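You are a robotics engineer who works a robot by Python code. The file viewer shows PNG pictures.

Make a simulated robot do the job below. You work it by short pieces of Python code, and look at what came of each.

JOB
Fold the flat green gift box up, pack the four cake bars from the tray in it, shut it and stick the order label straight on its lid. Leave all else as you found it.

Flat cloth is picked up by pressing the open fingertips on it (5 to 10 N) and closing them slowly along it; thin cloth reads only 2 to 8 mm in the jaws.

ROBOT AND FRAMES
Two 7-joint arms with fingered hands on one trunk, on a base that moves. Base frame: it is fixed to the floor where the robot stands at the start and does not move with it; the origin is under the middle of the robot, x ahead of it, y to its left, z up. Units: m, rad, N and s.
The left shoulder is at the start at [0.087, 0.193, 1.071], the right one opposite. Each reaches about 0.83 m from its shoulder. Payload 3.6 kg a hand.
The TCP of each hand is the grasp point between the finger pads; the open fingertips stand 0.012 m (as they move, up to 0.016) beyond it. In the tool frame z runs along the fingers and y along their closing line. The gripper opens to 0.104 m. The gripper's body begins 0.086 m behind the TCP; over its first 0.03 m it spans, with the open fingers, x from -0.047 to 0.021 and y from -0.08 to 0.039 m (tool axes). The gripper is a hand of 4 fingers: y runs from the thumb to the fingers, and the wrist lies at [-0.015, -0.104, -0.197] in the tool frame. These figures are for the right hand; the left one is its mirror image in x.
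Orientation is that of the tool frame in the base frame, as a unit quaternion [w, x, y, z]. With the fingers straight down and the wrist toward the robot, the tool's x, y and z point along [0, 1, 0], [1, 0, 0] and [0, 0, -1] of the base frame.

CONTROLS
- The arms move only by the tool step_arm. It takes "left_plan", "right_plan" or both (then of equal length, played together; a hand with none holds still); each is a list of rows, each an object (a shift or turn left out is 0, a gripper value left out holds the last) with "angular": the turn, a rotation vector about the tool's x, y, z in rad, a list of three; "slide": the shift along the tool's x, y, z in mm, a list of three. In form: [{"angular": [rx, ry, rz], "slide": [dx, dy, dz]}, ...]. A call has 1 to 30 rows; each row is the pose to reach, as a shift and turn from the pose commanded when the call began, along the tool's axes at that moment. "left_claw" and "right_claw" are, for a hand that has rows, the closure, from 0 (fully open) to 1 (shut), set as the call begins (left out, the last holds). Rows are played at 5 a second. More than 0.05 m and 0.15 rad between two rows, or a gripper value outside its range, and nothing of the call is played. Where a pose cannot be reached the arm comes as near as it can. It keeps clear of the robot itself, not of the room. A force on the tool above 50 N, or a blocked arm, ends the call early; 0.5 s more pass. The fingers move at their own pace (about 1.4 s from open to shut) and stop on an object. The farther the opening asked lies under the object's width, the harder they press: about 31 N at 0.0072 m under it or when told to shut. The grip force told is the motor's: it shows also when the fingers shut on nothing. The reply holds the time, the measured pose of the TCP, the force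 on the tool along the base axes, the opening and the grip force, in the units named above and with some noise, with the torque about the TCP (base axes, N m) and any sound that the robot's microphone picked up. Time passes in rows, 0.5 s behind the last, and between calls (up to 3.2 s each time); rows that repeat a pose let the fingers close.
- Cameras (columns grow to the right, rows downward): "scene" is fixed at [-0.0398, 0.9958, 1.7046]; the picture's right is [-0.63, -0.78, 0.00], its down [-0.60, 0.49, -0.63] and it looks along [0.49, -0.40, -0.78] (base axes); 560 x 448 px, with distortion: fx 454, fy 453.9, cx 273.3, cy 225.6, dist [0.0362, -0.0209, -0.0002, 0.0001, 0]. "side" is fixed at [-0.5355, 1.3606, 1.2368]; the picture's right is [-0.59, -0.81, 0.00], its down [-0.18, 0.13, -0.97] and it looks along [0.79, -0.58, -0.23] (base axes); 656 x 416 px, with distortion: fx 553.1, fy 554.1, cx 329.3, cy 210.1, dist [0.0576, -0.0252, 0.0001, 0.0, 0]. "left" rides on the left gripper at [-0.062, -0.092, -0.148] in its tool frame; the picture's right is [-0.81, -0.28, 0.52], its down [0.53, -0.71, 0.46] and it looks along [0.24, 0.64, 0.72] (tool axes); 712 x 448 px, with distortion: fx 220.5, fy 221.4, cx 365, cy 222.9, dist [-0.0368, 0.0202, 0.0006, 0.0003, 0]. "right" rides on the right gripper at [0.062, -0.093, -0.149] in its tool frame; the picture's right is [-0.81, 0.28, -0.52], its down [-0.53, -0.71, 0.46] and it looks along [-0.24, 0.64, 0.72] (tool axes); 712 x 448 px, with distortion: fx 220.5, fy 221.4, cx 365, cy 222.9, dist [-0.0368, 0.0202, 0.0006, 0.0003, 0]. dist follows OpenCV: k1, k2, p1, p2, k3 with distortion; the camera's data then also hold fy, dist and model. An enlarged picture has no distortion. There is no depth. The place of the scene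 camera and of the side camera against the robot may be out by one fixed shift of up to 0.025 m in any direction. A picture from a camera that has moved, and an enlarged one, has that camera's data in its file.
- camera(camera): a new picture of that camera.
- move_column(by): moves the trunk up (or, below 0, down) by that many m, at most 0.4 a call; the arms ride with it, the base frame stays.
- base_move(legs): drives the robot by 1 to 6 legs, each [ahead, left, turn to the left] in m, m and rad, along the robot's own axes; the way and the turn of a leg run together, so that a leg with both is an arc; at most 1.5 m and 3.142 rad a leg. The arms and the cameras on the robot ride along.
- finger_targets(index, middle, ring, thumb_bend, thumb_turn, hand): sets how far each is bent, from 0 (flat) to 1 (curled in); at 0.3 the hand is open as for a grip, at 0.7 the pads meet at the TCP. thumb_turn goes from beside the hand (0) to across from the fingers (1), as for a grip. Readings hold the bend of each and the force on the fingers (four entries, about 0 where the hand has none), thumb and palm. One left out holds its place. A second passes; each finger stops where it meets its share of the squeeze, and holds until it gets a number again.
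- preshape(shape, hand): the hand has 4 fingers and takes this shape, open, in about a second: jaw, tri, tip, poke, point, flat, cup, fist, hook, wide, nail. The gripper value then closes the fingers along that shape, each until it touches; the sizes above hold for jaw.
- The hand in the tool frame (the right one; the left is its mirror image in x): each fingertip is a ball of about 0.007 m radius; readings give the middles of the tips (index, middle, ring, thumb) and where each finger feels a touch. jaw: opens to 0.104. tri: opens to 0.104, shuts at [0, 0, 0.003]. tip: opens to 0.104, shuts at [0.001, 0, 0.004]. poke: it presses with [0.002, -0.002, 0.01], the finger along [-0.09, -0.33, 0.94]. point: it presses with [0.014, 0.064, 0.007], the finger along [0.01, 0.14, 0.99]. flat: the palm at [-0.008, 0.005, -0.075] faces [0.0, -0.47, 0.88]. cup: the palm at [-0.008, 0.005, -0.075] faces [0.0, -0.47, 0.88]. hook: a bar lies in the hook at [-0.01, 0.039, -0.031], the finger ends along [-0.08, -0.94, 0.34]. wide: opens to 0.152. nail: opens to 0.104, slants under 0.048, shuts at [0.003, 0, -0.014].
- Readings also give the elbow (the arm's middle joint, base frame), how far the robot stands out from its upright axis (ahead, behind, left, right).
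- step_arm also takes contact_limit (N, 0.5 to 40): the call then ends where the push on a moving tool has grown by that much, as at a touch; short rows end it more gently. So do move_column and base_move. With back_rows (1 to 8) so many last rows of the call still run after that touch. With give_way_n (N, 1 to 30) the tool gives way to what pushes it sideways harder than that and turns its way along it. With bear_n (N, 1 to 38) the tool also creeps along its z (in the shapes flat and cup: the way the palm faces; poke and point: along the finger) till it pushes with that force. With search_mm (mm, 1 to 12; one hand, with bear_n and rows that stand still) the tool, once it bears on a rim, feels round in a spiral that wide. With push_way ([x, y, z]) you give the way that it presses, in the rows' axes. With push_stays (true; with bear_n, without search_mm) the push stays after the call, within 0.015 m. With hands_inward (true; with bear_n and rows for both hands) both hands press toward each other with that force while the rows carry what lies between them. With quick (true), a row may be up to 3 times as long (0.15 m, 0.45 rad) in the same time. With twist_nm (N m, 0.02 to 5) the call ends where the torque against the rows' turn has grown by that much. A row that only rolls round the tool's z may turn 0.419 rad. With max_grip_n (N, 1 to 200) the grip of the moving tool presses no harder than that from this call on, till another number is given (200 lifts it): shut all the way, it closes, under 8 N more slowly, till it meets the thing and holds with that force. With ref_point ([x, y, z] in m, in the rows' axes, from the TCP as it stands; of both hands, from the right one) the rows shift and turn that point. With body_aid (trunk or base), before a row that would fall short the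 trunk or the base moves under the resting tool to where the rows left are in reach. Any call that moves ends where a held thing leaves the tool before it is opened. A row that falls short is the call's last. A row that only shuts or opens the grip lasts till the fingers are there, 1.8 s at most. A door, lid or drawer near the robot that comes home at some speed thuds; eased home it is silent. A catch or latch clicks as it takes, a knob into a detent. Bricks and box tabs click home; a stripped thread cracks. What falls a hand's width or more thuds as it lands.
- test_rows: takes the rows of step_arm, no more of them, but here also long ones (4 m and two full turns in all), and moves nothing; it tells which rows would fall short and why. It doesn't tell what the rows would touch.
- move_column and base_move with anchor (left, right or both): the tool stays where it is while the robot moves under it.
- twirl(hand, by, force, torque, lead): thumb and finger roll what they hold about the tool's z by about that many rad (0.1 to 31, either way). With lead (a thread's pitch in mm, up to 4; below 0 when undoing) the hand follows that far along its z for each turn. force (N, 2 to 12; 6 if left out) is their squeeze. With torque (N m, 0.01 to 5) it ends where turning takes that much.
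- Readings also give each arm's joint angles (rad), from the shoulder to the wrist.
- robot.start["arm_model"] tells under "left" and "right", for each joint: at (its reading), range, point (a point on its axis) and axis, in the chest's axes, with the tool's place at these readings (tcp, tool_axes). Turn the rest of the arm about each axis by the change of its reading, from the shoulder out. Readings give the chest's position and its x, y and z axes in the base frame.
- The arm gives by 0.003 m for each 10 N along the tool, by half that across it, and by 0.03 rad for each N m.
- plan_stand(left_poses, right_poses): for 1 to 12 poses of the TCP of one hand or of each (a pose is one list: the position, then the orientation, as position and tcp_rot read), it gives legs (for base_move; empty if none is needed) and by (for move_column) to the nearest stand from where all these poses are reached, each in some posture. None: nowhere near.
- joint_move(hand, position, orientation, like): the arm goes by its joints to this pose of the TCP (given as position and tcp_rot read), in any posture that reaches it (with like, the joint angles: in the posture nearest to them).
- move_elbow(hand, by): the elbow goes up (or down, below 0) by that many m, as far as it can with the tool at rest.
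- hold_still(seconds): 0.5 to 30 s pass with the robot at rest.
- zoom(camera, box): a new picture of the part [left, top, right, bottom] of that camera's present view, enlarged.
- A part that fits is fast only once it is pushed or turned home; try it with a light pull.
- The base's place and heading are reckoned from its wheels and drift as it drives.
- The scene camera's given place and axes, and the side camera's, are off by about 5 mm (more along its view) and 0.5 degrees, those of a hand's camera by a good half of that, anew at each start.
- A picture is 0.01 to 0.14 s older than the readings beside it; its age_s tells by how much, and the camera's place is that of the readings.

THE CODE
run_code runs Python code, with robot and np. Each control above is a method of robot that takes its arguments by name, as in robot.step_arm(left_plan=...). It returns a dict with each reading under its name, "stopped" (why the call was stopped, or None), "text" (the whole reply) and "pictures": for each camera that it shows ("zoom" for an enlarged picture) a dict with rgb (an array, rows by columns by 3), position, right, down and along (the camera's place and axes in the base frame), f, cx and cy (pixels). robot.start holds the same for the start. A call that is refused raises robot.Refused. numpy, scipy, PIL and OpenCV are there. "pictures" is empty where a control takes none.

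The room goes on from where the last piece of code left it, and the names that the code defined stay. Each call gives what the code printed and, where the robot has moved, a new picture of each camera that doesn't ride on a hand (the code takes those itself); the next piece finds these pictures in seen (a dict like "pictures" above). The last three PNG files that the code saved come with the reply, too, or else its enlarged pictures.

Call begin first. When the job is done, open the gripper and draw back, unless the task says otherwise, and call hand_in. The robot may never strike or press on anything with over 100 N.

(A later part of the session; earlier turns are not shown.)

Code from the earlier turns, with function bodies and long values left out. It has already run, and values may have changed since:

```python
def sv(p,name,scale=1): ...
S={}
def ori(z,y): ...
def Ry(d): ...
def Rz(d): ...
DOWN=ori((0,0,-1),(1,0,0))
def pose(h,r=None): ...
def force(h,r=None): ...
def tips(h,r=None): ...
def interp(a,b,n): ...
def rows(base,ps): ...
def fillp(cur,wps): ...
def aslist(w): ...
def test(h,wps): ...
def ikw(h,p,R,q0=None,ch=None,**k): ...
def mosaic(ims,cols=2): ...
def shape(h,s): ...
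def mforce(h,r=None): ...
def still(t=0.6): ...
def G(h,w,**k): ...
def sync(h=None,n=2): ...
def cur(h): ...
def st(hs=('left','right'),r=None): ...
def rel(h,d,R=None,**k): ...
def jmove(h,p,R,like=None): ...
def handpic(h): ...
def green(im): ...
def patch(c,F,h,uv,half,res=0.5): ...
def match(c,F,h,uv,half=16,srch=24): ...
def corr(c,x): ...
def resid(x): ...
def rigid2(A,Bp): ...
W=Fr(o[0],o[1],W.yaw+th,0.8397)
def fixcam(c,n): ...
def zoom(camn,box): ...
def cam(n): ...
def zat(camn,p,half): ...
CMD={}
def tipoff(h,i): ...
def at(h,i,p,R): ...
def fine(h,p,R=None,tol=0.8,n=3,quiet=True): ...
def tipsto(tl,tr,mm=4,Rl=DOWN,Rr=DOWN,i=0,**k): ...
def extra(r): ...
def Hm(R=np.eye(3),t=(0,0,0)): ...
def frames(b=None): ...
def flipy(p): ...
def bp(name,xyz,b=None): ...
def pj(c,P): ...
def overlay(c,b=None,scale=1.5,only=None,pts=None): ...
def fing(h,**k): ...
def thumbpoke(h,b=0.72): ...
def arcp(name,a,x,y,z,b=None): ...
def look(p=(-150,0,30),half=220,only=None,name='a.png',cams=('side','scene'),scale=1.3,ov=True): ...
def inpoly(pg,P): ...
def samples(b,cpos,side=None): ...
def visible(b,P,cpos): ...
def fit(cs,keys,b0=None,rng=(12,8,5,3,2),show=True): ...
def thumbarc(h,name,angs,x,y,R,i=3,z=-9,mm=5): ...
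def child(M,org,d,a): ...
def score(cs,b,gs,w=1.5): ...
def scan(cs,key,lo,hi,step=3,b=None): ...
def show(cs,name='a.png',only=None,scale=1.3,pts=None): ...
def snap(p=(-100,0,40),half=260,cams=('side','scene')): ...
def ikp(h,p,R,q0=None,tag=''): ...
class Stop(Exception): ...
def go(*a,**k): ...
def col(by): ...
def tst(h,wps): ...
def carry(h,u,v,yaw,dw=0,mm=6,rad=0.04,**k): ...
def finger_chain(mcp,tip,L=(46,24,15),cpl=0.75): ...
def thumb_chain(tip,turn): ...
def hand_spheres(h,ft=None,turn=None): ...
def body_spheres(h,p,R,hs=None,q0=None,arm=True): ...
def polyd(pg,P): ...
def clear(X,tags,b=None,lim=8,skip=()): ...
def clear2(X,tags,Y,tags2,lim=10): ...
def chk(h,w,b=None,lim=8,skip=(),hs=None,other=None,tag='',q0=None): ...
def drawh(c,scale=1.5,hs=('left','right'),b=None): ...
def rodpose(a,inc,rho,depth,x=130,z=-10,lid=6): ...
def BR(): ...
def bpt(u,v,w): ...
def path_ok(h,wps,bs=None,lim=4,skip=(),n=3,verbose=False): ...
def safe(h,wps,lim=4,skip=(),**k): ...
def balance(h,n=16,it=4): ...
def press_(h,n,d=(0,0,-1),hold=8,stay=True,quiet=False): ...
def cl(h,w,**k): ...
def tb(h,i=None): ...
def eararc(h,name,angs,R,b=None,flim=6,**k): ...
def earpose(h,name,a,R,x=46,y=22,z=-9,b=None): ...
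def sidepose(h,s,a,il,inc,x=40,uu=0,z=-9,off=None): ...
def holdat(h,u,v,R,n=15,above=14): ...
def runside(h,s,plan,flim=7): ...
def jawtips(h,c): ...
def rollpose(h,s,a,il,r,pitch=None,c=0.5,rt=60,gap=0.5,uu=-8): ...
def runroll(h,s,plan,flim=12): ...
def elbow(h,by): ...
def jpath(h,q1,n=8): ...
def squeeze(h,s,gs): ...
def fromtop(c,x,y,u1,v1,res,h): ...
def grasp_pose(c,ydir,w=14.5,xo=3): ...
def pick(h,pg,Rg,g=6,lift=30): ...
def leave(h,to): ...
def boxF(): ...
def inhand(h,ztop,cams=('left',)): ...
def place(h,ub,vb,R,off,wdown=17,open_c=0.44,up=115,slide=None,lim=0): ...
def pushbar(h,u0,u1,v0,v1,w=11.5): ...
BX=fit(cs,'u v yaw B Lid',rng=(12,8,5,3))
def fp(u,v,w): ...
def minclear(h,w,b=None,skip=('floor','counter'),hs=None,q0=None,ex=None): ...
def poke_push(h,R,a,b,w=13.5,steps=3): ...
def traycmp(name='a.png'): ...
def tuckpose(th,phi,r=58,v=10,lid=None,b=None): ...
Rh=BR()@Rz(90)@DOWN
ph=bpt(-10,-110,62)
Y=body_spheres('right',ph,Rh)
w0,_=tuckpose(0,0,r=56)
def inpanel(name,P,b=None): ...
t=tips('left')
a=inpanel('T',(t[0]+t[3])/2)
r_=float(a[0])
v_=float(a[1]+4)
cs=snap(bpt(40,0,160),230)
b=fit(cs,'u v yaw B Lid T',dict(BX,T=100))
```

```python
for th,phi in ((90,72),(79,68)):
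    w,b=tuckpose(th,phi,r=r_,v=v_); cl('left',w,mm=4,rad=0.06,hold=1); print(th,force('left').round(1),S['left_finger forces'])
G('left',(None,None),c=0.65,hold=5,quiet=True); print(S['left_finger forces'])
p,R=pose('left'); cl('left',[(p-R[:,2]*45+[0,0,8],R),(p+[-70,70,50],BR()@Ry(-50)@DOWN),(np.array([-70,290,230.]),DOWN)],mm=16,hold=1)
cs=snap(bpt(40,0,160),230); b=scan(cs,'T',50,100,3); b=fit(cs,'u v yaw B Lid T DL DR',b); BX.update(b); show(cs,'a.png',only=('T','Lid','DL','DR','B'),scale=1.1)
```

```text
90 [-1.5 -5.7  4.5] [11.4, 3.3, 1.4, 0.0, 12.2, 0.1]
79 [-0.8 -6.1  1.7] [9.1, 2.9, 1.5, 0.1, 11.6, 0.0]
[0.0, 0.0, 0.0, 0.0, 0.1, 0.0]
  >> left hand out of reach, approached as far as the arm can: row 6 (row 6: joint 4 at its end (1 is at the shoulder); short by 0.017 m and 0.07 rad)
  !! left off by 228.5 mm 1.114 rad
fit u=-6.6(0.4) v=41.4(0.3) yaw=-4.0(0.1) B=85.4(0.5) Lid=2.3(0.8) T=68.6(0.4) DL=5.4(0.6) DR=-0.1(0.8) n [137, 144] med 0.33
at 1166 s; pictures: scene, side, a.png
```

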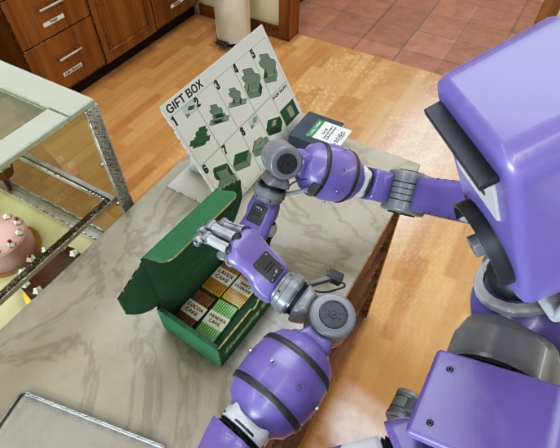

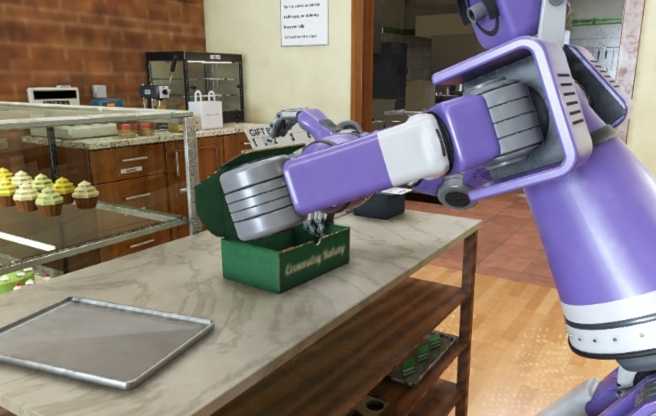

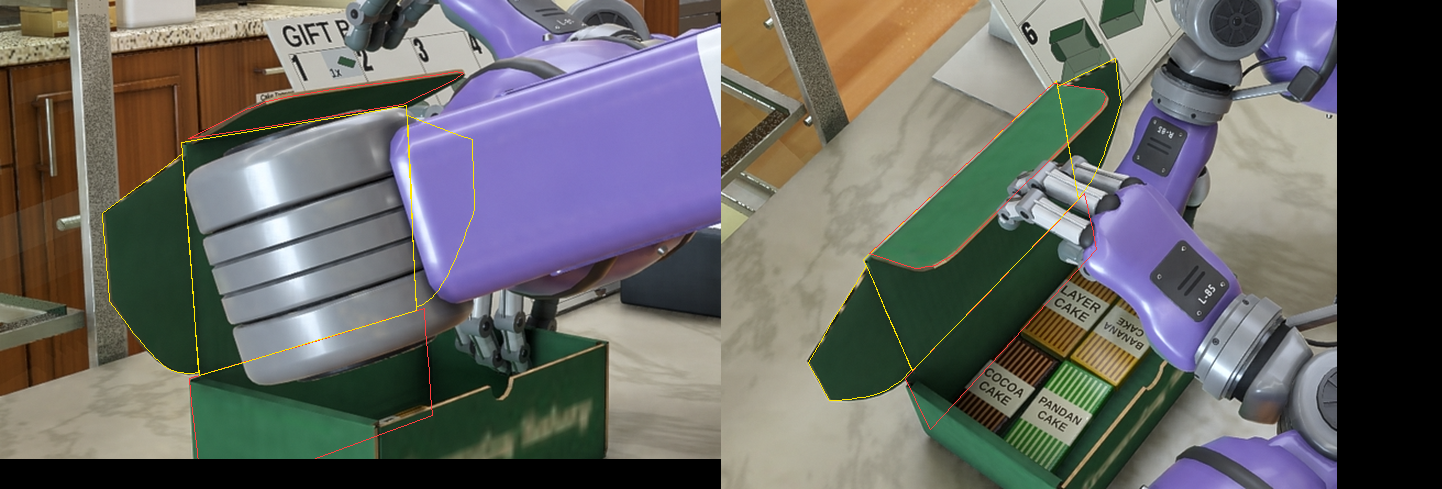

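```python
sync('left'); st('left'); p,R=cur('left')
ws=[(p+[0,90,0],BR()@Ry(-55)@DOWN),(p+[0,170,-5],Ry(-30)@DOWN),(np.array([-20,310,220.]),DOWN)]
safe('left',ws,mm=16,hold=1,quiet=True,lim=3); shape('left','poke'); still(1.0); st('left')
print(np.array(S['left_fingertips'])*1000)
```

```text
L p[-26.3  67.9 264.2] z[ 0.9  -0.06 -0.44] y[ 0.44 -0.03  0.9 ] F[-0.2 -0.1  0.2] op 35.5 g 0.1 ff[0.1, 0.0, 0.0, 0.1, 0.0, 0.1] q[ 1.68  0.78 -1.52  2.51 -0.53 -1.64  1.46]
  test: left hand would fall short: row 1, 2, 3 (row 1: joint 4 at its end (1 is at the shoulder); short by 0.087 m and 0.14 rad; another posture of the arm reaches the last pose; with body_aid the robot looks for a place from which the rows are in reach)
Traceback (most recent call last):
  File "code140", line 3, in <module>
    safe('left',ws,mm=16,hold=1,quiet=True,lim=3); shape('left','poke'); still(1.0); st('left')
    ~~~~^^^^^^^^^^^^^^^^^^^^^^^^^^^^^^^^^^^^^^^^^
  File "code52", line 19, in safe
    if not (path_ok(h,wps,lim=lim,skip=skip)&tst(h,wps)): raise Stop('path')
                                                          ^^^^^^^^^^^^^^^^^^
Stop: path
at 1167 s; pictures: scene, side
```

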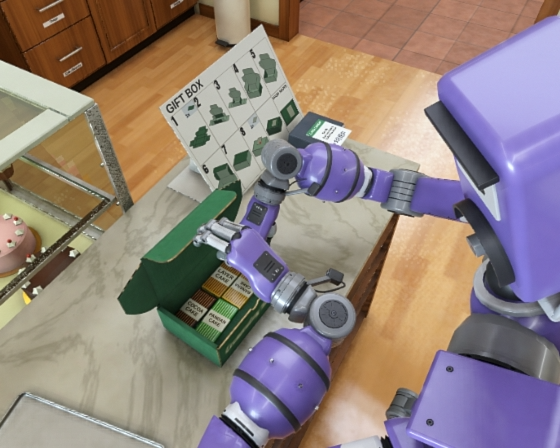

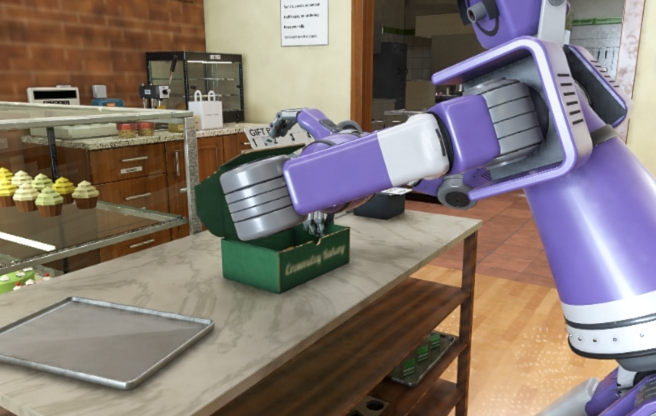

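```python
ws=[(p+[2,-5,12],BR()@Ry(-45)@DOWN),(p+[15,0,35],BR()@Ry(-20)@DOWN),(p+[40,60,45],DOWN),(np.array([20,300,290.]),DOWN),(np.array([0,320,220.]),DOWN)]
safe('left',ws,mm=16,hold=1,quiet=True,lim=3); shape('left','poke'); still(1.0); st('left')
print(np.array(S['left_fingertips'])*1000)
```

```text
test: left hand would fall short: row 1, 2 (row 1: joint 4 at its end (1 is at the shoulder); short by 0.013 m and 0.297 rad; another posture of the arm reaches the last pose; with body_aid the robot looks for a place from which the rows are in reach)
Traceback (most recent call last):
  File "code141", line 2, in <module>
    safe('left',ws,mm=16,hold=1,quiet=True,lim=3); shape('left','poke'); still(1.0); st('left')
    ~~~~^^^^^^^^^^^^^^^^^^^^^^^^^^^^^^^^^^^^^^^^^
  File "code52", line 19, in safe
    if not (path_ok(h,wps,lim=lim,skip=skip)&tst(h,wps)): raise Stop('path')
                                                          ^^^^^^^^^^^^^^^^^^
Stop: path
at 1167 s; pictures: scene, side
```

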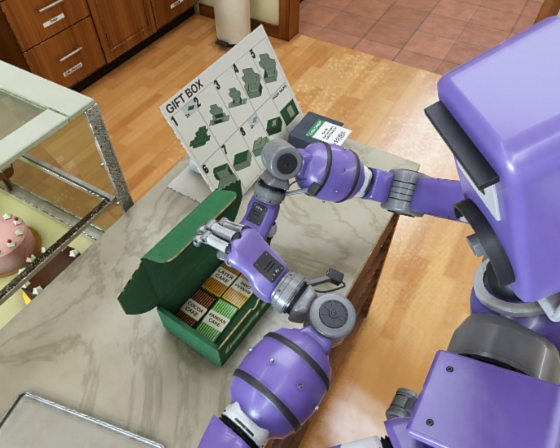

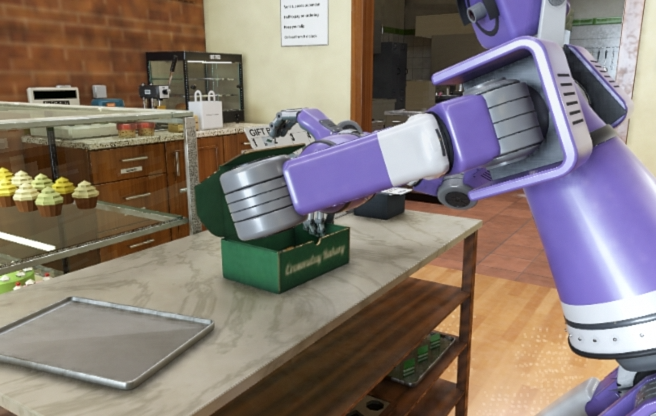

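```python
cands=[[(p+[6,-22,12],R),(p+[30,-22,42],R),(p+[65,-10,55],BR()@Ry(-45)@DOWN),(p+[75,30,50],BR()@Ry(-10)@DOWN),(np.array([40,300,290.]),DOWN),(np.array([0,320,220.]),DOWN)],
       [(p+[2,-35,0],R),(p+[0,-40,-10],BR()@Ry(-35)@DOWN),(p+[-10,-30,0],BR()@DOWN),(p+[-10,60,10],DOWN),(np.array([0,320,220.]),DOWN)]]
for ws in cands:
    ok=path_ok('left',ws,lim=4)&tst('left',ws); print(ok)
    if ok: break
if ok:
    G('left',ws,mm=14,hold=1,quiet=True); shape('left','poke'); still(1.0); st('left'); print(np.array(S['left_fingertips'])*1000)
```

```text
True
L p[ -2.5 321.1 219.2] z[ 0.01 -0.01 -1.  ] y[1.   0.01 0.01] F[ 0.3 -0.1 -0.1] op 0.0 g 0.0 ff[0.0, 0.0, 0.0, 0.0, 0.0, 0.0] q[ 1.8   1.26 -0.97  1.93  1.23 -1.4   0.64]
[[ -2.7   1.4   2.6]
 [  9.2  -3.8 -46.7]
 [ 24.7  -6.9 -54.5]
 [ -6.3  -2.6 -40.8]]
at 1177 s; pictures: scene, side
```

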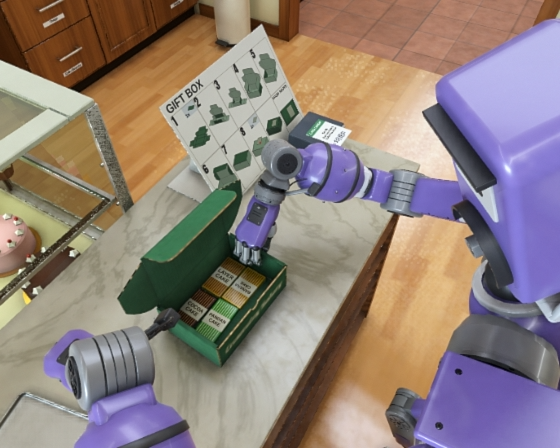

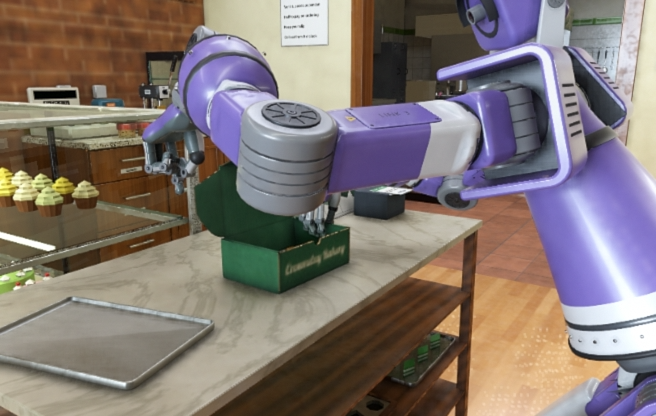

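```python
def Rside(h,a,e,roll=0):
    s=1 if h=='left' else -1
    return BR()@Rz(s*a)@ori((0,-s*np.cos(np.radians(e)),-np.sin(np.radians(e))),(1,0,0))@Rz(s*roll)
def flappt(h,th,r=52,hh=72,off=8.5,b=None):
    k='DL' if h=='left' else 'DR'; s=1 if h=='left' else -1; b=dict(b or BX); b[k]=th
    return bp(k,(r,-s*hh,-off),b),b
h='left'; hs=hand_spheres(h); res={}
for th in (0,30,60,102):
    P,b=flappt(h,th); out=[]
    for a in (-30,-15,0,15,30,45,60):
        for e in (0,20,40,60):
            R=Rside(h,a,e); r=minclear(h,at(h,0,P,R),b=b,hs=hs,ex=('index3',),skip=())
            if r[2]<0.002 and r[3]>0.1: res[th,a,e]=r
    print(th)
    for e in (0,20,40,60): print('  e',e,' '.join('%6.1f'%res[th,a,e][0] if (th,a,e) in res else '     x' for a in (-30,-15,0,15,30,45,60)))
```

```text
0
  e 0      x   11.3    8.8    5.6    1.9   -2.5      x
  e 20      x   10.9    8.7    5.7    2.3   -2.3   -6.7
  e 40    6.7    5.2    3.9    4.0    3.3   -0.8   -5.4
  e 60   -3.4   -5.5   -7.1   -7.3   -3.2    0.0   -2.2
30
  e 0      x   13.6   12.9   11.3    8.8    5.6      x
  e 20   12.1   12.7   12.3   10.9    8.7    5.8    2.3
  e 40   10.1    9.6    7.2    5.6    4.4    4.3    3.3
  e 60    3.3    0.3   -2.6   -4.8   -6.4   -6.8   -3.4
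60
  e 0    9.5   11.8   13.2   13.6   13.0      x      x
  e 20    8.4   10.7   12.2   12.8   12.4   11.0    8.8
  e 40    6.1    8.5   10.2   10.1    7.6    5.8    4.7
  e 60    2.8    5.4    4.0    0.9   -1.9   -4.3   -5.9
102
  e 0   -0.2    3.6    7.1   10.0   12.2      x      x
  e 20   -1.0    2.7    6.1    9.0   11.2   12.5   12.9
  e 40   -2.6    0.7    4.0    6.8    9.1   10.7    9.8
  e 60   -6.3   -2.1    0.9    3.7    6.1    3.9    0.8
at 1177 s; pictures: none, as the robot has not moved
```

```python
sync('right',n=1); G('right',(None,None),c=1,hold=3,max_grip_n=22,quiet=True); press_('right',12,hold=6,quiet=True); print(S['right_finger forces'],tb('right').tolist(),force('right').round(1))
def flapw(h,th,off=8.5,r=52,hh=72,b=None,e=18):
    P,b=flappt(h,th,r,hh,off,b); return at(h,0,P,Rside(h,-12+36*th/102,e))
h='left'; w0=flapw(h,BX['DL'],off=22)
ws=[(w0[0]+[-20,120,30],Rside(h,-12,50)),(w0[0]+[0,60,0],w0[1]),w0]
print(tst(h,ws+[flapw(h,t) for t in (5,30,60,80,102)]))
safe(h,ws,mm=16,quiet=True,hold=1); fine(h,*w0)
cs=snap(bpt(40,50,140),230); b=fit(cs,'u v yaw B Lid T DL DR'); BX.update(b); show(cs,'a.png',only=('T','Lid','DL','DR','B'),scale=1.1); print(inpanel('DL',tips(h)[0]))
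```

```text
[13.3, 6.8, 2.5, 0.0, 22.7, 0.1] [[-12.7, -99.5, 56.2], [1.2, -98.6, 56.0], [18.4, -98.3, 59.9], [-8.6, -116.6, 57.2]] [ 0.6  0.3 12.2]
True
fit u=-6.6(0.2) v=43.1(0.2) yaw=-4.0(0.1) B=86.0(0.4) Lid=1.3(0.6) T=68.5(0.4) DL=7.0(0.7) DR=0.9(0.6) n [98, 230] med 0.37
[ 50.62699106 -71.1558041  -22.81174872]
at 1188 s; pictures: scene, side, a.png
```

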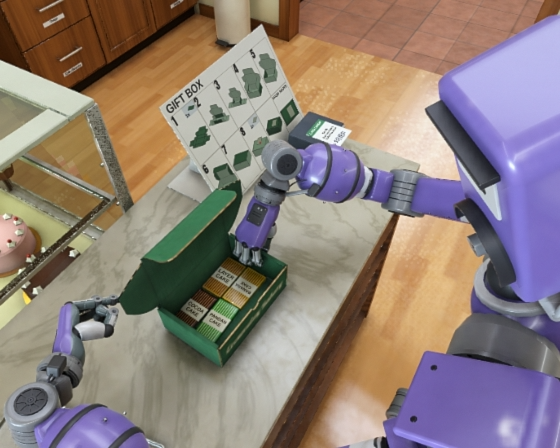

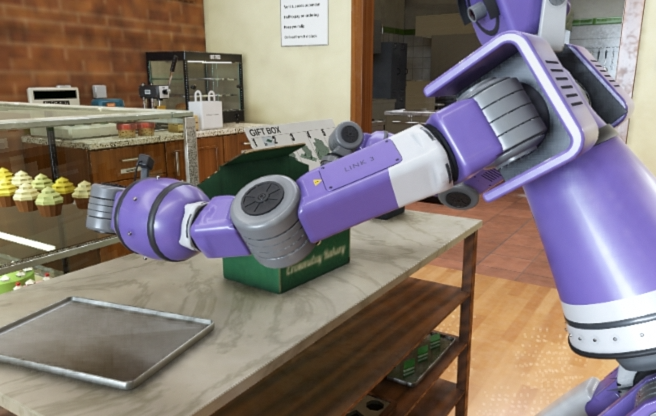

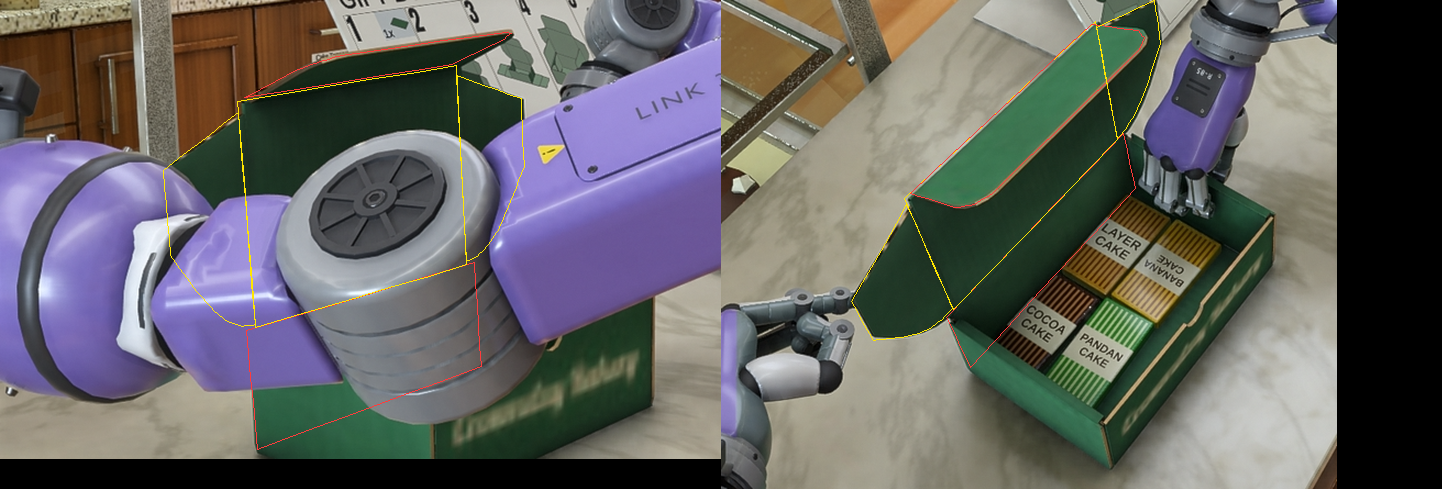

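```python
for th in (10,25,40,53,66):
    w=flapw(h,th,r=54); cl(h,w,mm=4,rad=0.06,hold=1); print(th,(pose(h)[0]-w[0]).round(1),force(h).round(1),S['left_finger forces'],tipoff(h,0))
cs=snap(bpt(40,50,140),200); b=scan(cs,'DL',30,80,3); b=fit(cs,'u v yaw B Lid DL',b); show(cs,'a.png',only=('T','Lid','DL','DR','B'),scale=1.1)
```

```text
10 [-0.4  1.9 -0.5] [ 0.9 -0.1 -0.4] [0.5, 0.1, 0.0, 0.0, 0.1, 0.0] [-2.7  1.4  2.6]
25 [1.1 0.2 1.2] [1.4 1.1 0.4] [1.3, 0.0, 0.0, 0.0, 0.1, 0.0] [-1.1  3.   4.3]
40 [ 0.8 -1.5 -1.9] [ 1.4  1.5 -0.2] [1.4, 0.0, 0.0, 0.0, 0.1, 0.1] [-1.8 -0.1  3. ]
53 [-0.1  0.7  0.7] [1.1 3.7 1.5] [3.3, 0.0, 0.0, 0.0, 1.3, 0.0] [-1.4  0.7  3. ]
66 [-0.1 -0.4  1.2] [ 1.1  3.2 -0.5] [2.8, 0.0, 0.0, 0.0, 0.1, 0.1] [-2.   0.4  2.8]
fit u=-7.4(0.2) v=42.1(0.2) yaw=-3.5(0.1) B=91.9(0.5) Lid=3.3(0.7) DL=66.0(15.0) n [15, 140] med 0.24
at 1194 s; pictures: scene, side, a.png
```

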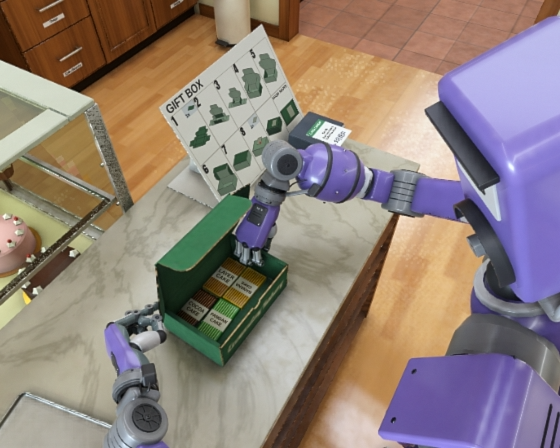

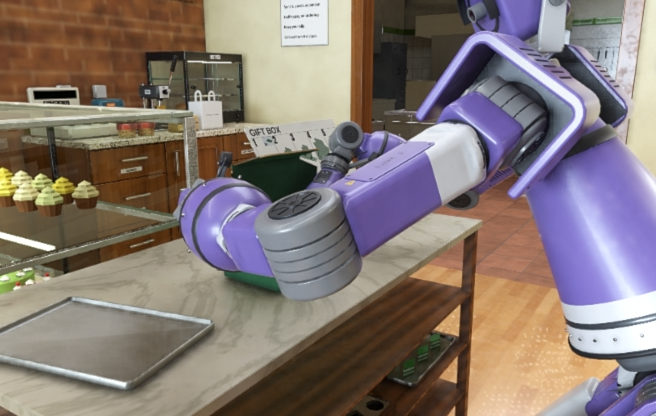

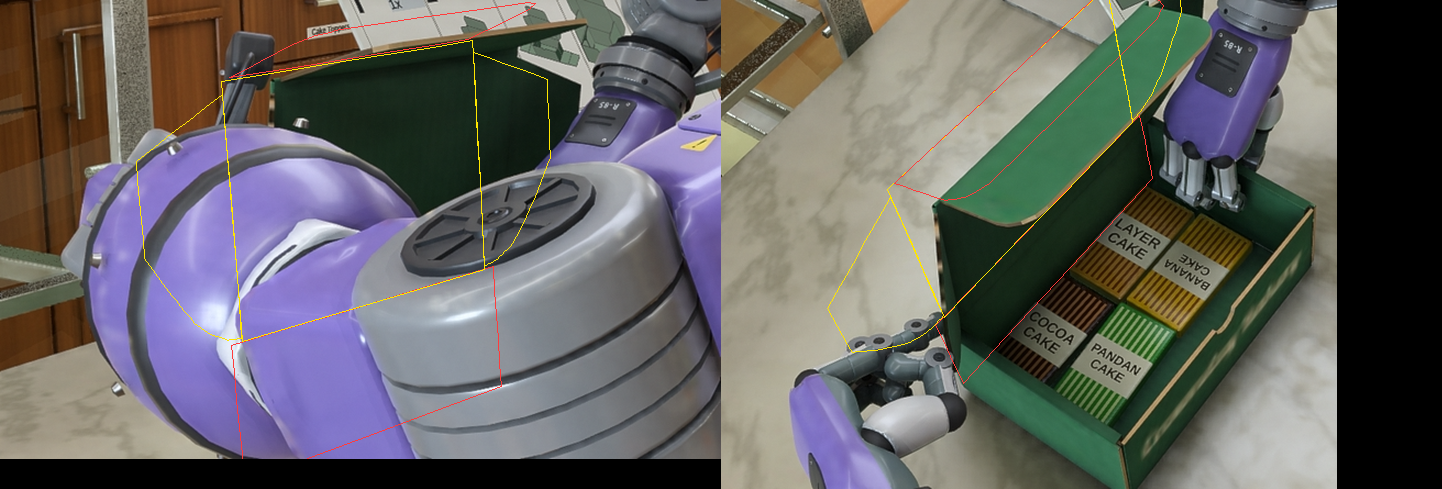

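```python
for th in (78,90,101):
    w=flapw(h,th,r=57); cl(h,w,mm=4,rad=0.06,hold=1); print(th,(pose(h)[0]-w[0]).round(1),force(h).round(1),S['left_finger forces'],tipoff(h,0))
cs=snap(bpt(40,50,140),200); b=scan(cs,'Lid',-5,25,2,dict(BX,DL=100,B=90)); b=fit(cs,'u v yaw B Lid DL',b); b_=dict(b)
M=mosaic([overlay(c,b=b,only=('T','Lid','DL','DR','B'),scale=1.1) for c in cs]); sv(M,'a.png',1)
cl(h,[flapw(h,80,r=57),flapw(h,62,r=57,off=16)],mm=5,hold=1); p,R=pose(h); G(h,(p+[-10,50,10],R),mm=12,quiet=True,hold=1)
cs=snap(bpt(40,50,140),200,cams=('side','scene','left')); b=scan(cs[1:],'DL',45,90,3); b=fit(cs[1:],'u v yaw B Lid DL T',b); BX.update(b); show(cs,'b.png',only=('T','Lid','DL','DR','B'),scale=1.1)
```

```text
78 [ 0.3 -1.2  0.4] [1.5 3.1 0.7] [2.9, 0.0, 0.0, 0.1, 0.0, 0.0] [-2.   0.4  2.8]
90 [-0.5  0.6 -0.5] [1.5 2.5 0.1] [2.2, 0.0, 0.0, 0.0, 0.0, 0.0] [-2.   0.4  2.8]
101 [ 1.   2.5 -1.3] [0.6 2.7 0.7] [2.7, 0.0, 0.0, 0.0, 0.1, 0.0] [-2.2  2.1  3. ]
fit u=-8.1(0.2) v=39.7(0.3) yaw=-3.2(0.1) B=91.0(0.3) Lid=2.1(0.4) DL=100.8(0.5) n [56, 163] med 0.31
fit u=-7.6(0.2) v=43.1(0.2) yaw=-3.2(0.1) B=88.1(0.4) Lid=4.0(0.7) DL=66.6(0.8) T=70.0(1.0) n [160, 107] med 0.45
at 1202 s; pictures: scene, side, a.png, b.png
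```

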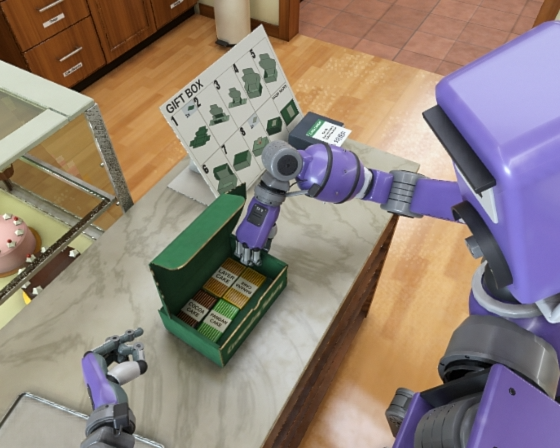

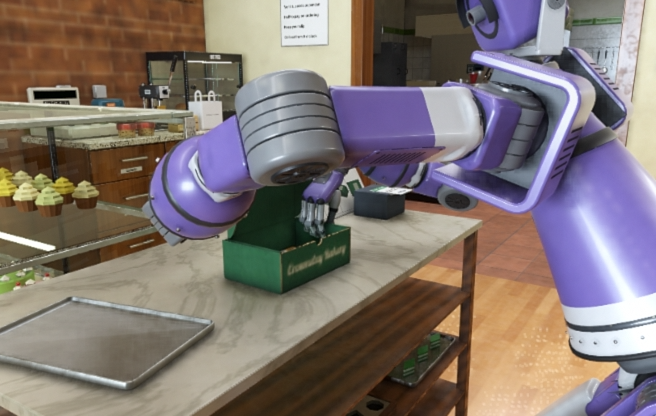

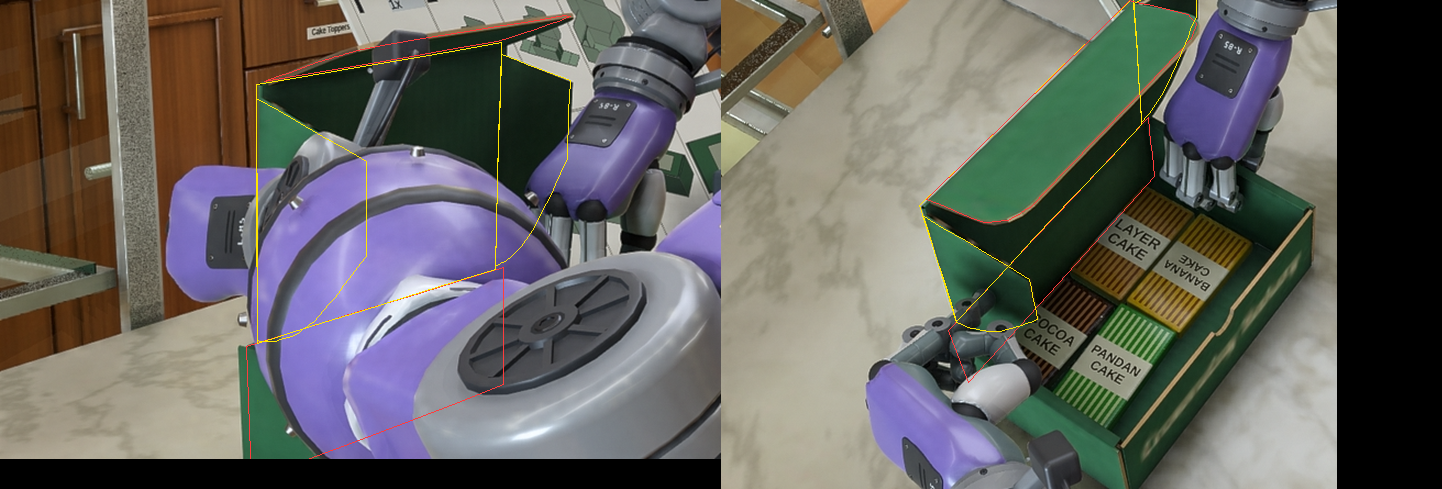

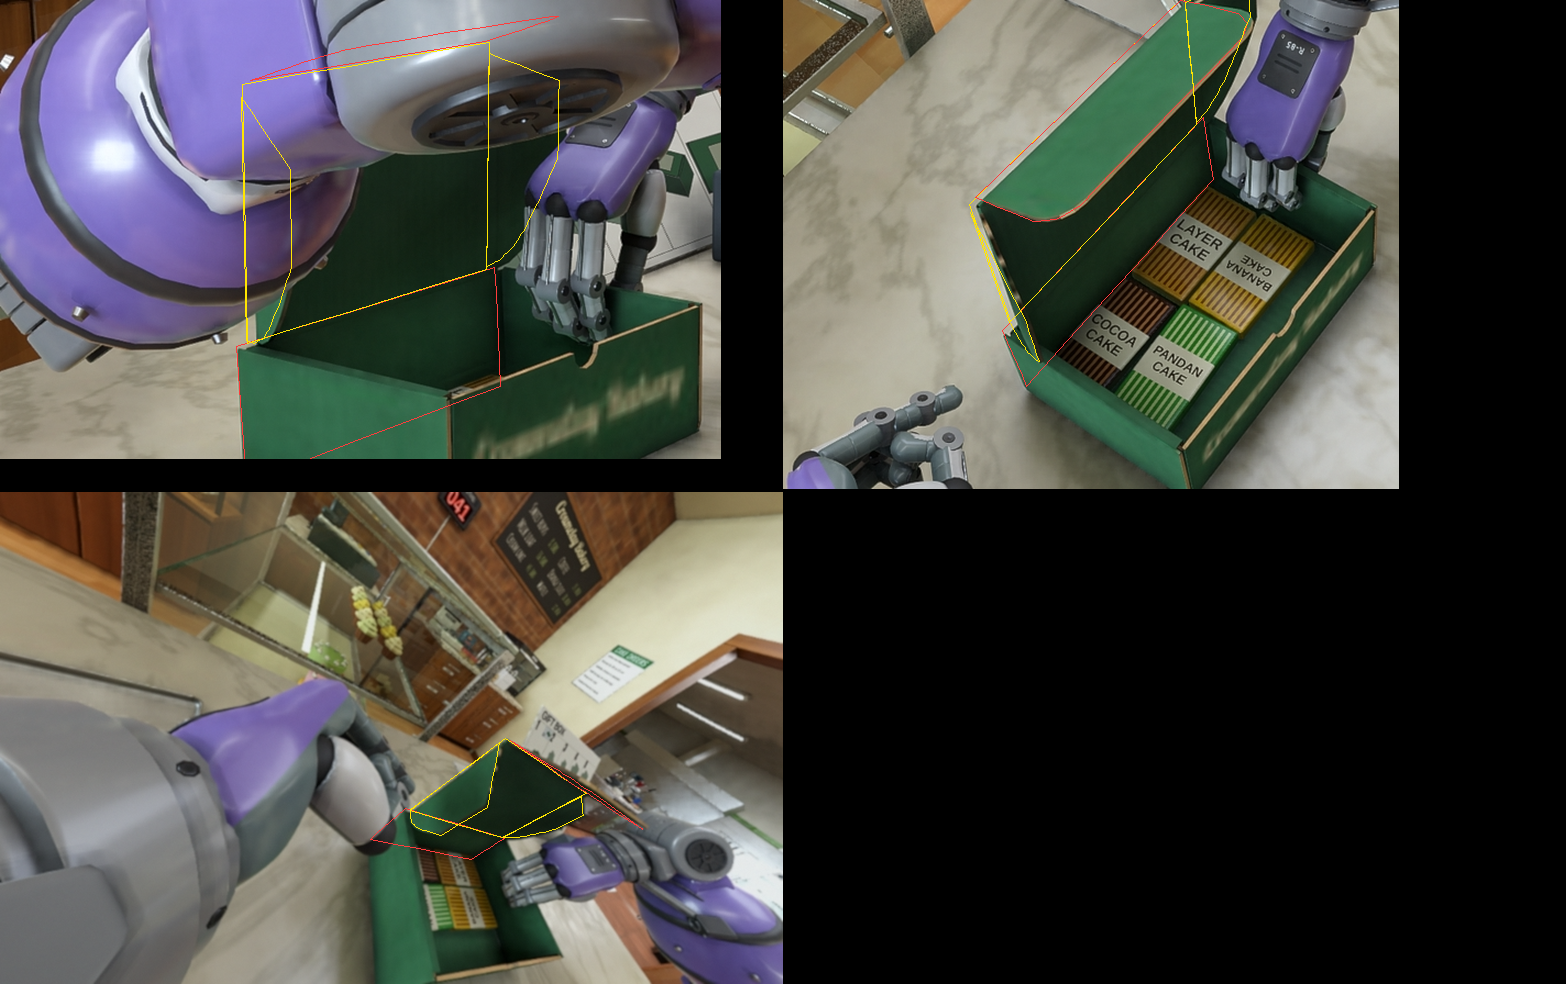

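```python
st('left')
p,R=pose('right'); cl('right',(p+[0,0,1.5],R),hold=1); G('right',(None,None),c=0.68,hold=5,quiet=True); print(S['right_finger forces'])
p,R=pose('right'); CMD['right']=(p,R)
safe('right',[(p+[-5,0,50],R),(p+[-30,-60,90],R),(np.array([-40,-230,170.]),Rz(45)@DOWN)],mm=14,quiet=True,hold=1,lim=0,skip=('SR','IR','PR','FR','BR'))
shape('right','poke'); still(1.0); st(); print(np.array(S['right_fingertips'])*1000)
a=zoom('side',[250,0,360,60]); c4=cam('left'); b=zoom('left',[500,125,620,205]); sv(mosaic([a['rgb'],b['rgb']]),'a.png',1)
```

```text
L p[ 27.9 230.1 161.3] z[ 0.1  -0.95 -0.31] y[ 0.99  0.1  -0.  ] F[-0.3 -1.   0.4] op 0.0 g 0.0 ff[0.0, 0.0, 0.0, 0.1, 0.1, 0.1] q[ 2.36  1.28 -2.33  1.7   0.48  0.44  2.35]
[0.0, 0.1, 0.0, 0.0, 0.0, 0.0]
L p[ 28.  230.6 161.5] z[ 0.1  -0.95 -0.31] y[ 0.99  0.1  -0.  ] F[-0.2  0.3 -0.3] op 0.0 g 0.0 ff[0.1, 0.0, 0.1, 0.1, 0.0, 0.1] q[ 2.36  1.27 -2.33  1.7   0.48  0.44  2.35]
R p[ -39.2 -228.8  165.3] z[-0.01 -0.   -1.  ] y[ 0.71  0.7  -0.  ] F[-0.1 -0.  -0.3] op 0.1 g 0.0 ff[0.0, 0.1, 0.1, 0.1, 0.0, 0.1] q[ 1.22  0.86 -0.29  1.97  1.31 -1.62 -0.12]
[[  2.   -0.5   3.1]
 [ -8.7  -4.1 -46.5]
 [-24.9  -6.9 -55.4]
 [  5.7  -3.1 -40.6]]
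at 1213 s; pictures: scene, side, a.png
```

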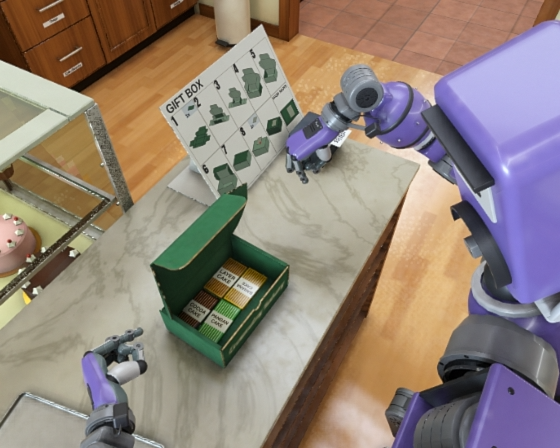

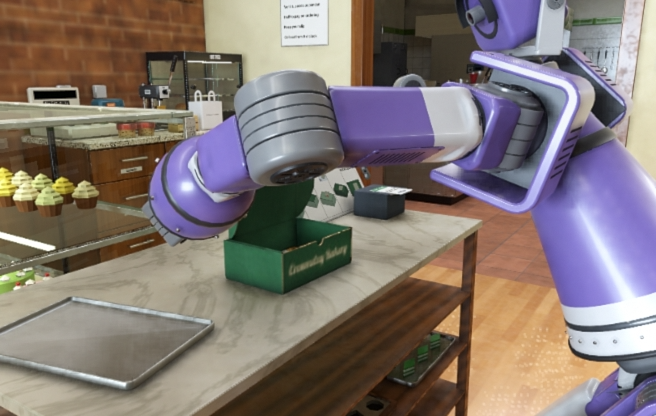

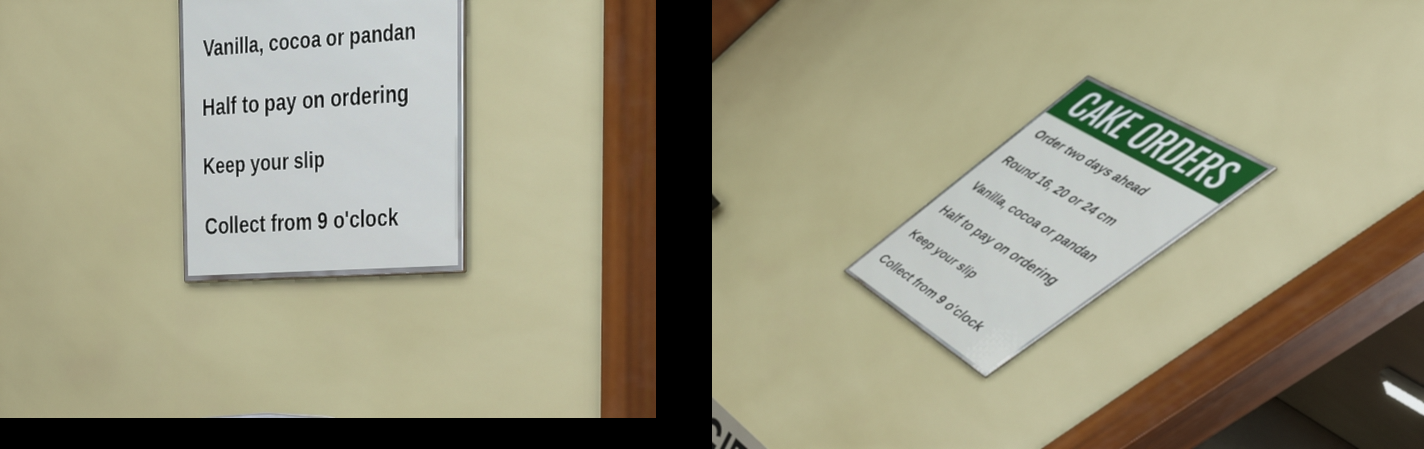

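```python
h='left'; sync()
safe(h,[(np.array([0,260,175.]),Rside(h,10,50)),(np.array([-30,280,180.]),DOWN)],mm=14,rad=0.08,quiet=True,hold=1); st(h)
shape(h,'jaw'); G(h,(None,None),c=0.62,hold=3,quiet=True)
cs=snap(bpt(20,0,120),260); b=fit(cs,'u v yaw B Lid T DL DR'); BX.update(b)
Rf=BR()@DOWN; pf=bpt(-74,40,58); chk(h,(pf,Rf),lim=20,skip=('F',))
Y=body_spheres(h,pf,Rf)
for th in (0,30,60,102):
    P,b=flappt('right',th); chk('right',flapw('right',th),b=b,lim=12,other=Y,tag=str(th))
w0=flapw('right',0,off=22)
print(tst('right',[(w0[0]+[-40,-50,20],Rside('right',-12,50)),(w0[0]+[0,-30,0],w0[1]),w0]+[flapw('right',t) for t in (5,30,60,80,102)]))
```

```text
test: left hand would fall short: row 1, 2 (row 1: joint 3, 7 at its end (1 is at the shoulder); short by 0.022 m and 0.279 rad; another posture of the arm reaches the last pose; with body_aid the robot looks for a place from which the rows are in reach)
Traceback (most recent call last):
  File "code148", line 2, in <module>
    safe(h,[(np.array([0,260,175.]),Rside(h,10,50)),(np.array([-30,280,180.]),DOWN)],mm=14,rad=0.08,quiet=True,hold=1); st(h)
    ~~~~^^^^^^^^^^^^^^^^^^^^^^^^^^^^^^^^^^^^^^^^^^^^^^^^^^^^^^^^^^^^^^^^^^^^^^^^^^^^^^^^^^^^^^^^^^^^^^^^^^^^^^^^^^^^^^
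  File "code52", line 19, in safe
    if not (path_ok(h,wps,lim=lim,skip=skip)&tst(h,wps)): raise Stop('path')
                                                          ^^^^^^^^^^^^^^^^^^
Stop: path
at 1214 s; pictures: scene, side
```

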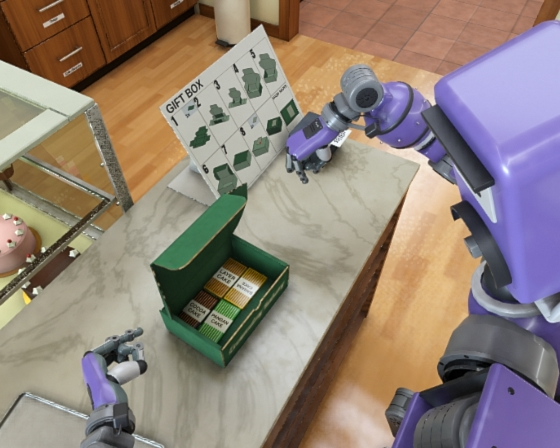

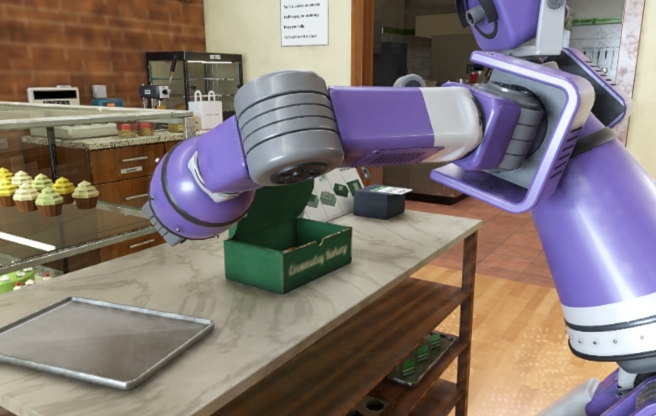

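```python
print((W.l(S['left_elbow'])*1000).round())
elbow('left',-0.12); sync('left')
ws=[(np.array([0,260,175.]),Rside(h,10,50)),(np.array([-30,280,180.]),DOWN)]
print(tst(h,ws),path_ok(h,ws))
```

```text
[-343.  483.  341.]
left hand out of reach, approached as far as the arm can: row 1 [-366.  485.  278.]
L p[ 28.  230.7 161.6] z[ 0.1  -0.95 -0.31] y[ 0.99  0.1  -0.  ] F[ 0.4 -0.1  0.4] op 0.0 g 0.1 ff[0.0, 0.0, 0.1, 0.0, 0.0, 0.0] q[ 1.49  1.33 -1.25  1.7  -0.27  0.41  2.96]
  test: left hand would fall short: row 1, 2 (row 1: joint 3, 7 at its end (1 is at the shoulder); short by 0.022 m and 0.279 rad; another posture of the arm reaches the last pose; with body_aid the robot looks for a place from which the rows are in reach)
False True
at 1216 s; pictures: scene, side
```

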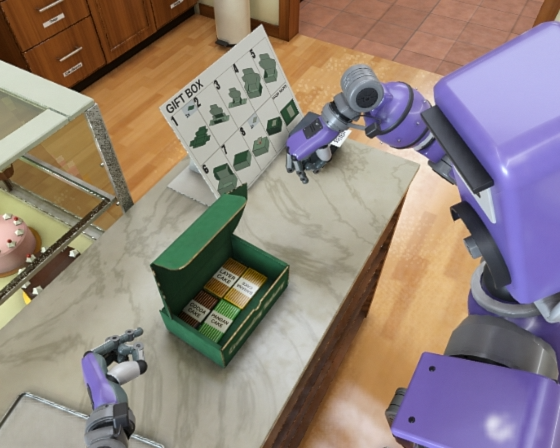

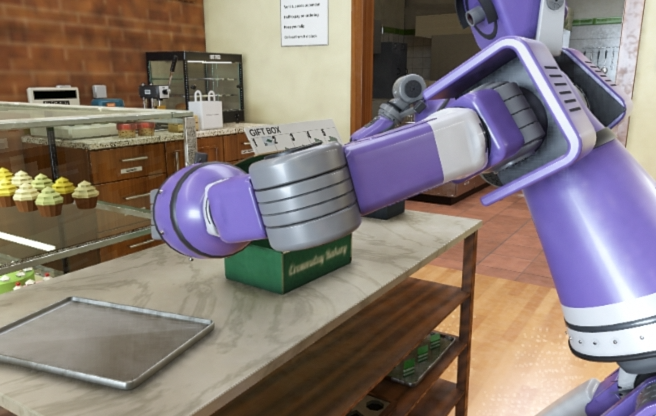

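```python
pq=np.array([-20,360,200.]); q1=ikp(h,pq,DOWN,[1.5,1.2,-0.9,1.9,1.1,-1.3,0.6]); jpath(h,q1)
```

```text
[ 1.67  1.39 -0.9   1.94  1.28 -1.3   0.54] err 0.000 marg 0.58 el/wr [[-376, 492, 314], [-91, 375, 353]]
[ 28. 231. 163.] [-366.  486.  280.] {}
[ 67. 253. 203.] [-367.  487.  284.] {}
[ 96. 284. 232.] [-367.  487.  289.] {}
[111. 316. 246.] [-368.  488.  293.] {}
[113. 343. 246.] [-369.  489.  297.] {}
[100. 362. 235.] [-371.  490.  302.] {}
[ 72. 369. 220.] [-372.  490.  306.] {}
[ 31. 367. 207.] [-374.  491.  310.] {}
[-20. 360. 200.] [-376.  492.  314.] {}
at 1216 s; pictures: none, as the robot has not moved
```

```python
jmove(h,pq,DOWN,like=q1); sync()
shape(h,'jaw'); G(h,(None,None),c=0.62,hold=3,quiet=True)
cs=snap(bpt(20,0,120),260); b=fit(cs,'u v yaw B Lid T DL DR'); BX.update(b)
Rf=BR()@DOWN; pf=bpt(-74,40,58); chk(h,(pf,Rf),lim=20,skip=('F',))
Y=body_spheres(h,pf,Rf); q=None
for th in (0,30,60,102):
    P,b=flappt('right',th); q=chk('right',flapw('right',th),b=b,lim=12,other=Y,tag=str(th),q0=q); print(q.round(2))
w0=flapw('right',0,off=22)
print(tst('right',[(w0[0]+[-40,-50,20],Rside('right',-12,50)),(w0[0]+[0,-30,0],w0[1]),w0]+[flapw('right',t) for t in (5,30,60,80,102)]))
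```

```text
L p[-20.2 360.8 200. ] z[ 0.    0.01 -1.  ] y[1. 0. 0.] F[0.3 0.  0.1] op 0.0 g 0.0 ff[0.0, 0.0, 0.1, 0.1, 0.0, 0.1] q[ 1.63  1.38 -0.84  1.94  1.27 -1.32  0.53]
fit u=-11.3(0.2) v=41.7(0.2) yaw=-2.8(0.1) B=93.6(0.5) Lid=-2.1(0.8) T=64.1(0.9) DL=62.3(0.5) DR=-1.9(0.8) n [119, 190] med 0.49
 l [-83.  85.  58.]  {}
0 r [  60. -119.  152.]  {'DR': (0.0, 'index3')}
[ 1.06  0.42 -0.09  1.46  1.53 -1.22  0.4 ]
30 r [  32. -116.  151.]  {'DR': (0.0, 'index3')}
[ 0.86  0.46 -0.05  1.79  1.36 -1.04  0.66]
60 r [   9. -100.  151.]  {'DR': (0.0, 'index3')}
[ 0.7   0.43 -0.07  2.05  1.03 -0.93  0.97]
102 r [ -3. -63. 151.]  {'DR': (0.0, 'index3')}
[ 0.59  0.2  -0.15  2.26  0.42 -0.99  1.27]
True
at 1225 s; pictures: scene, side, 1289_zoom.png, 1290_zoom.png
```

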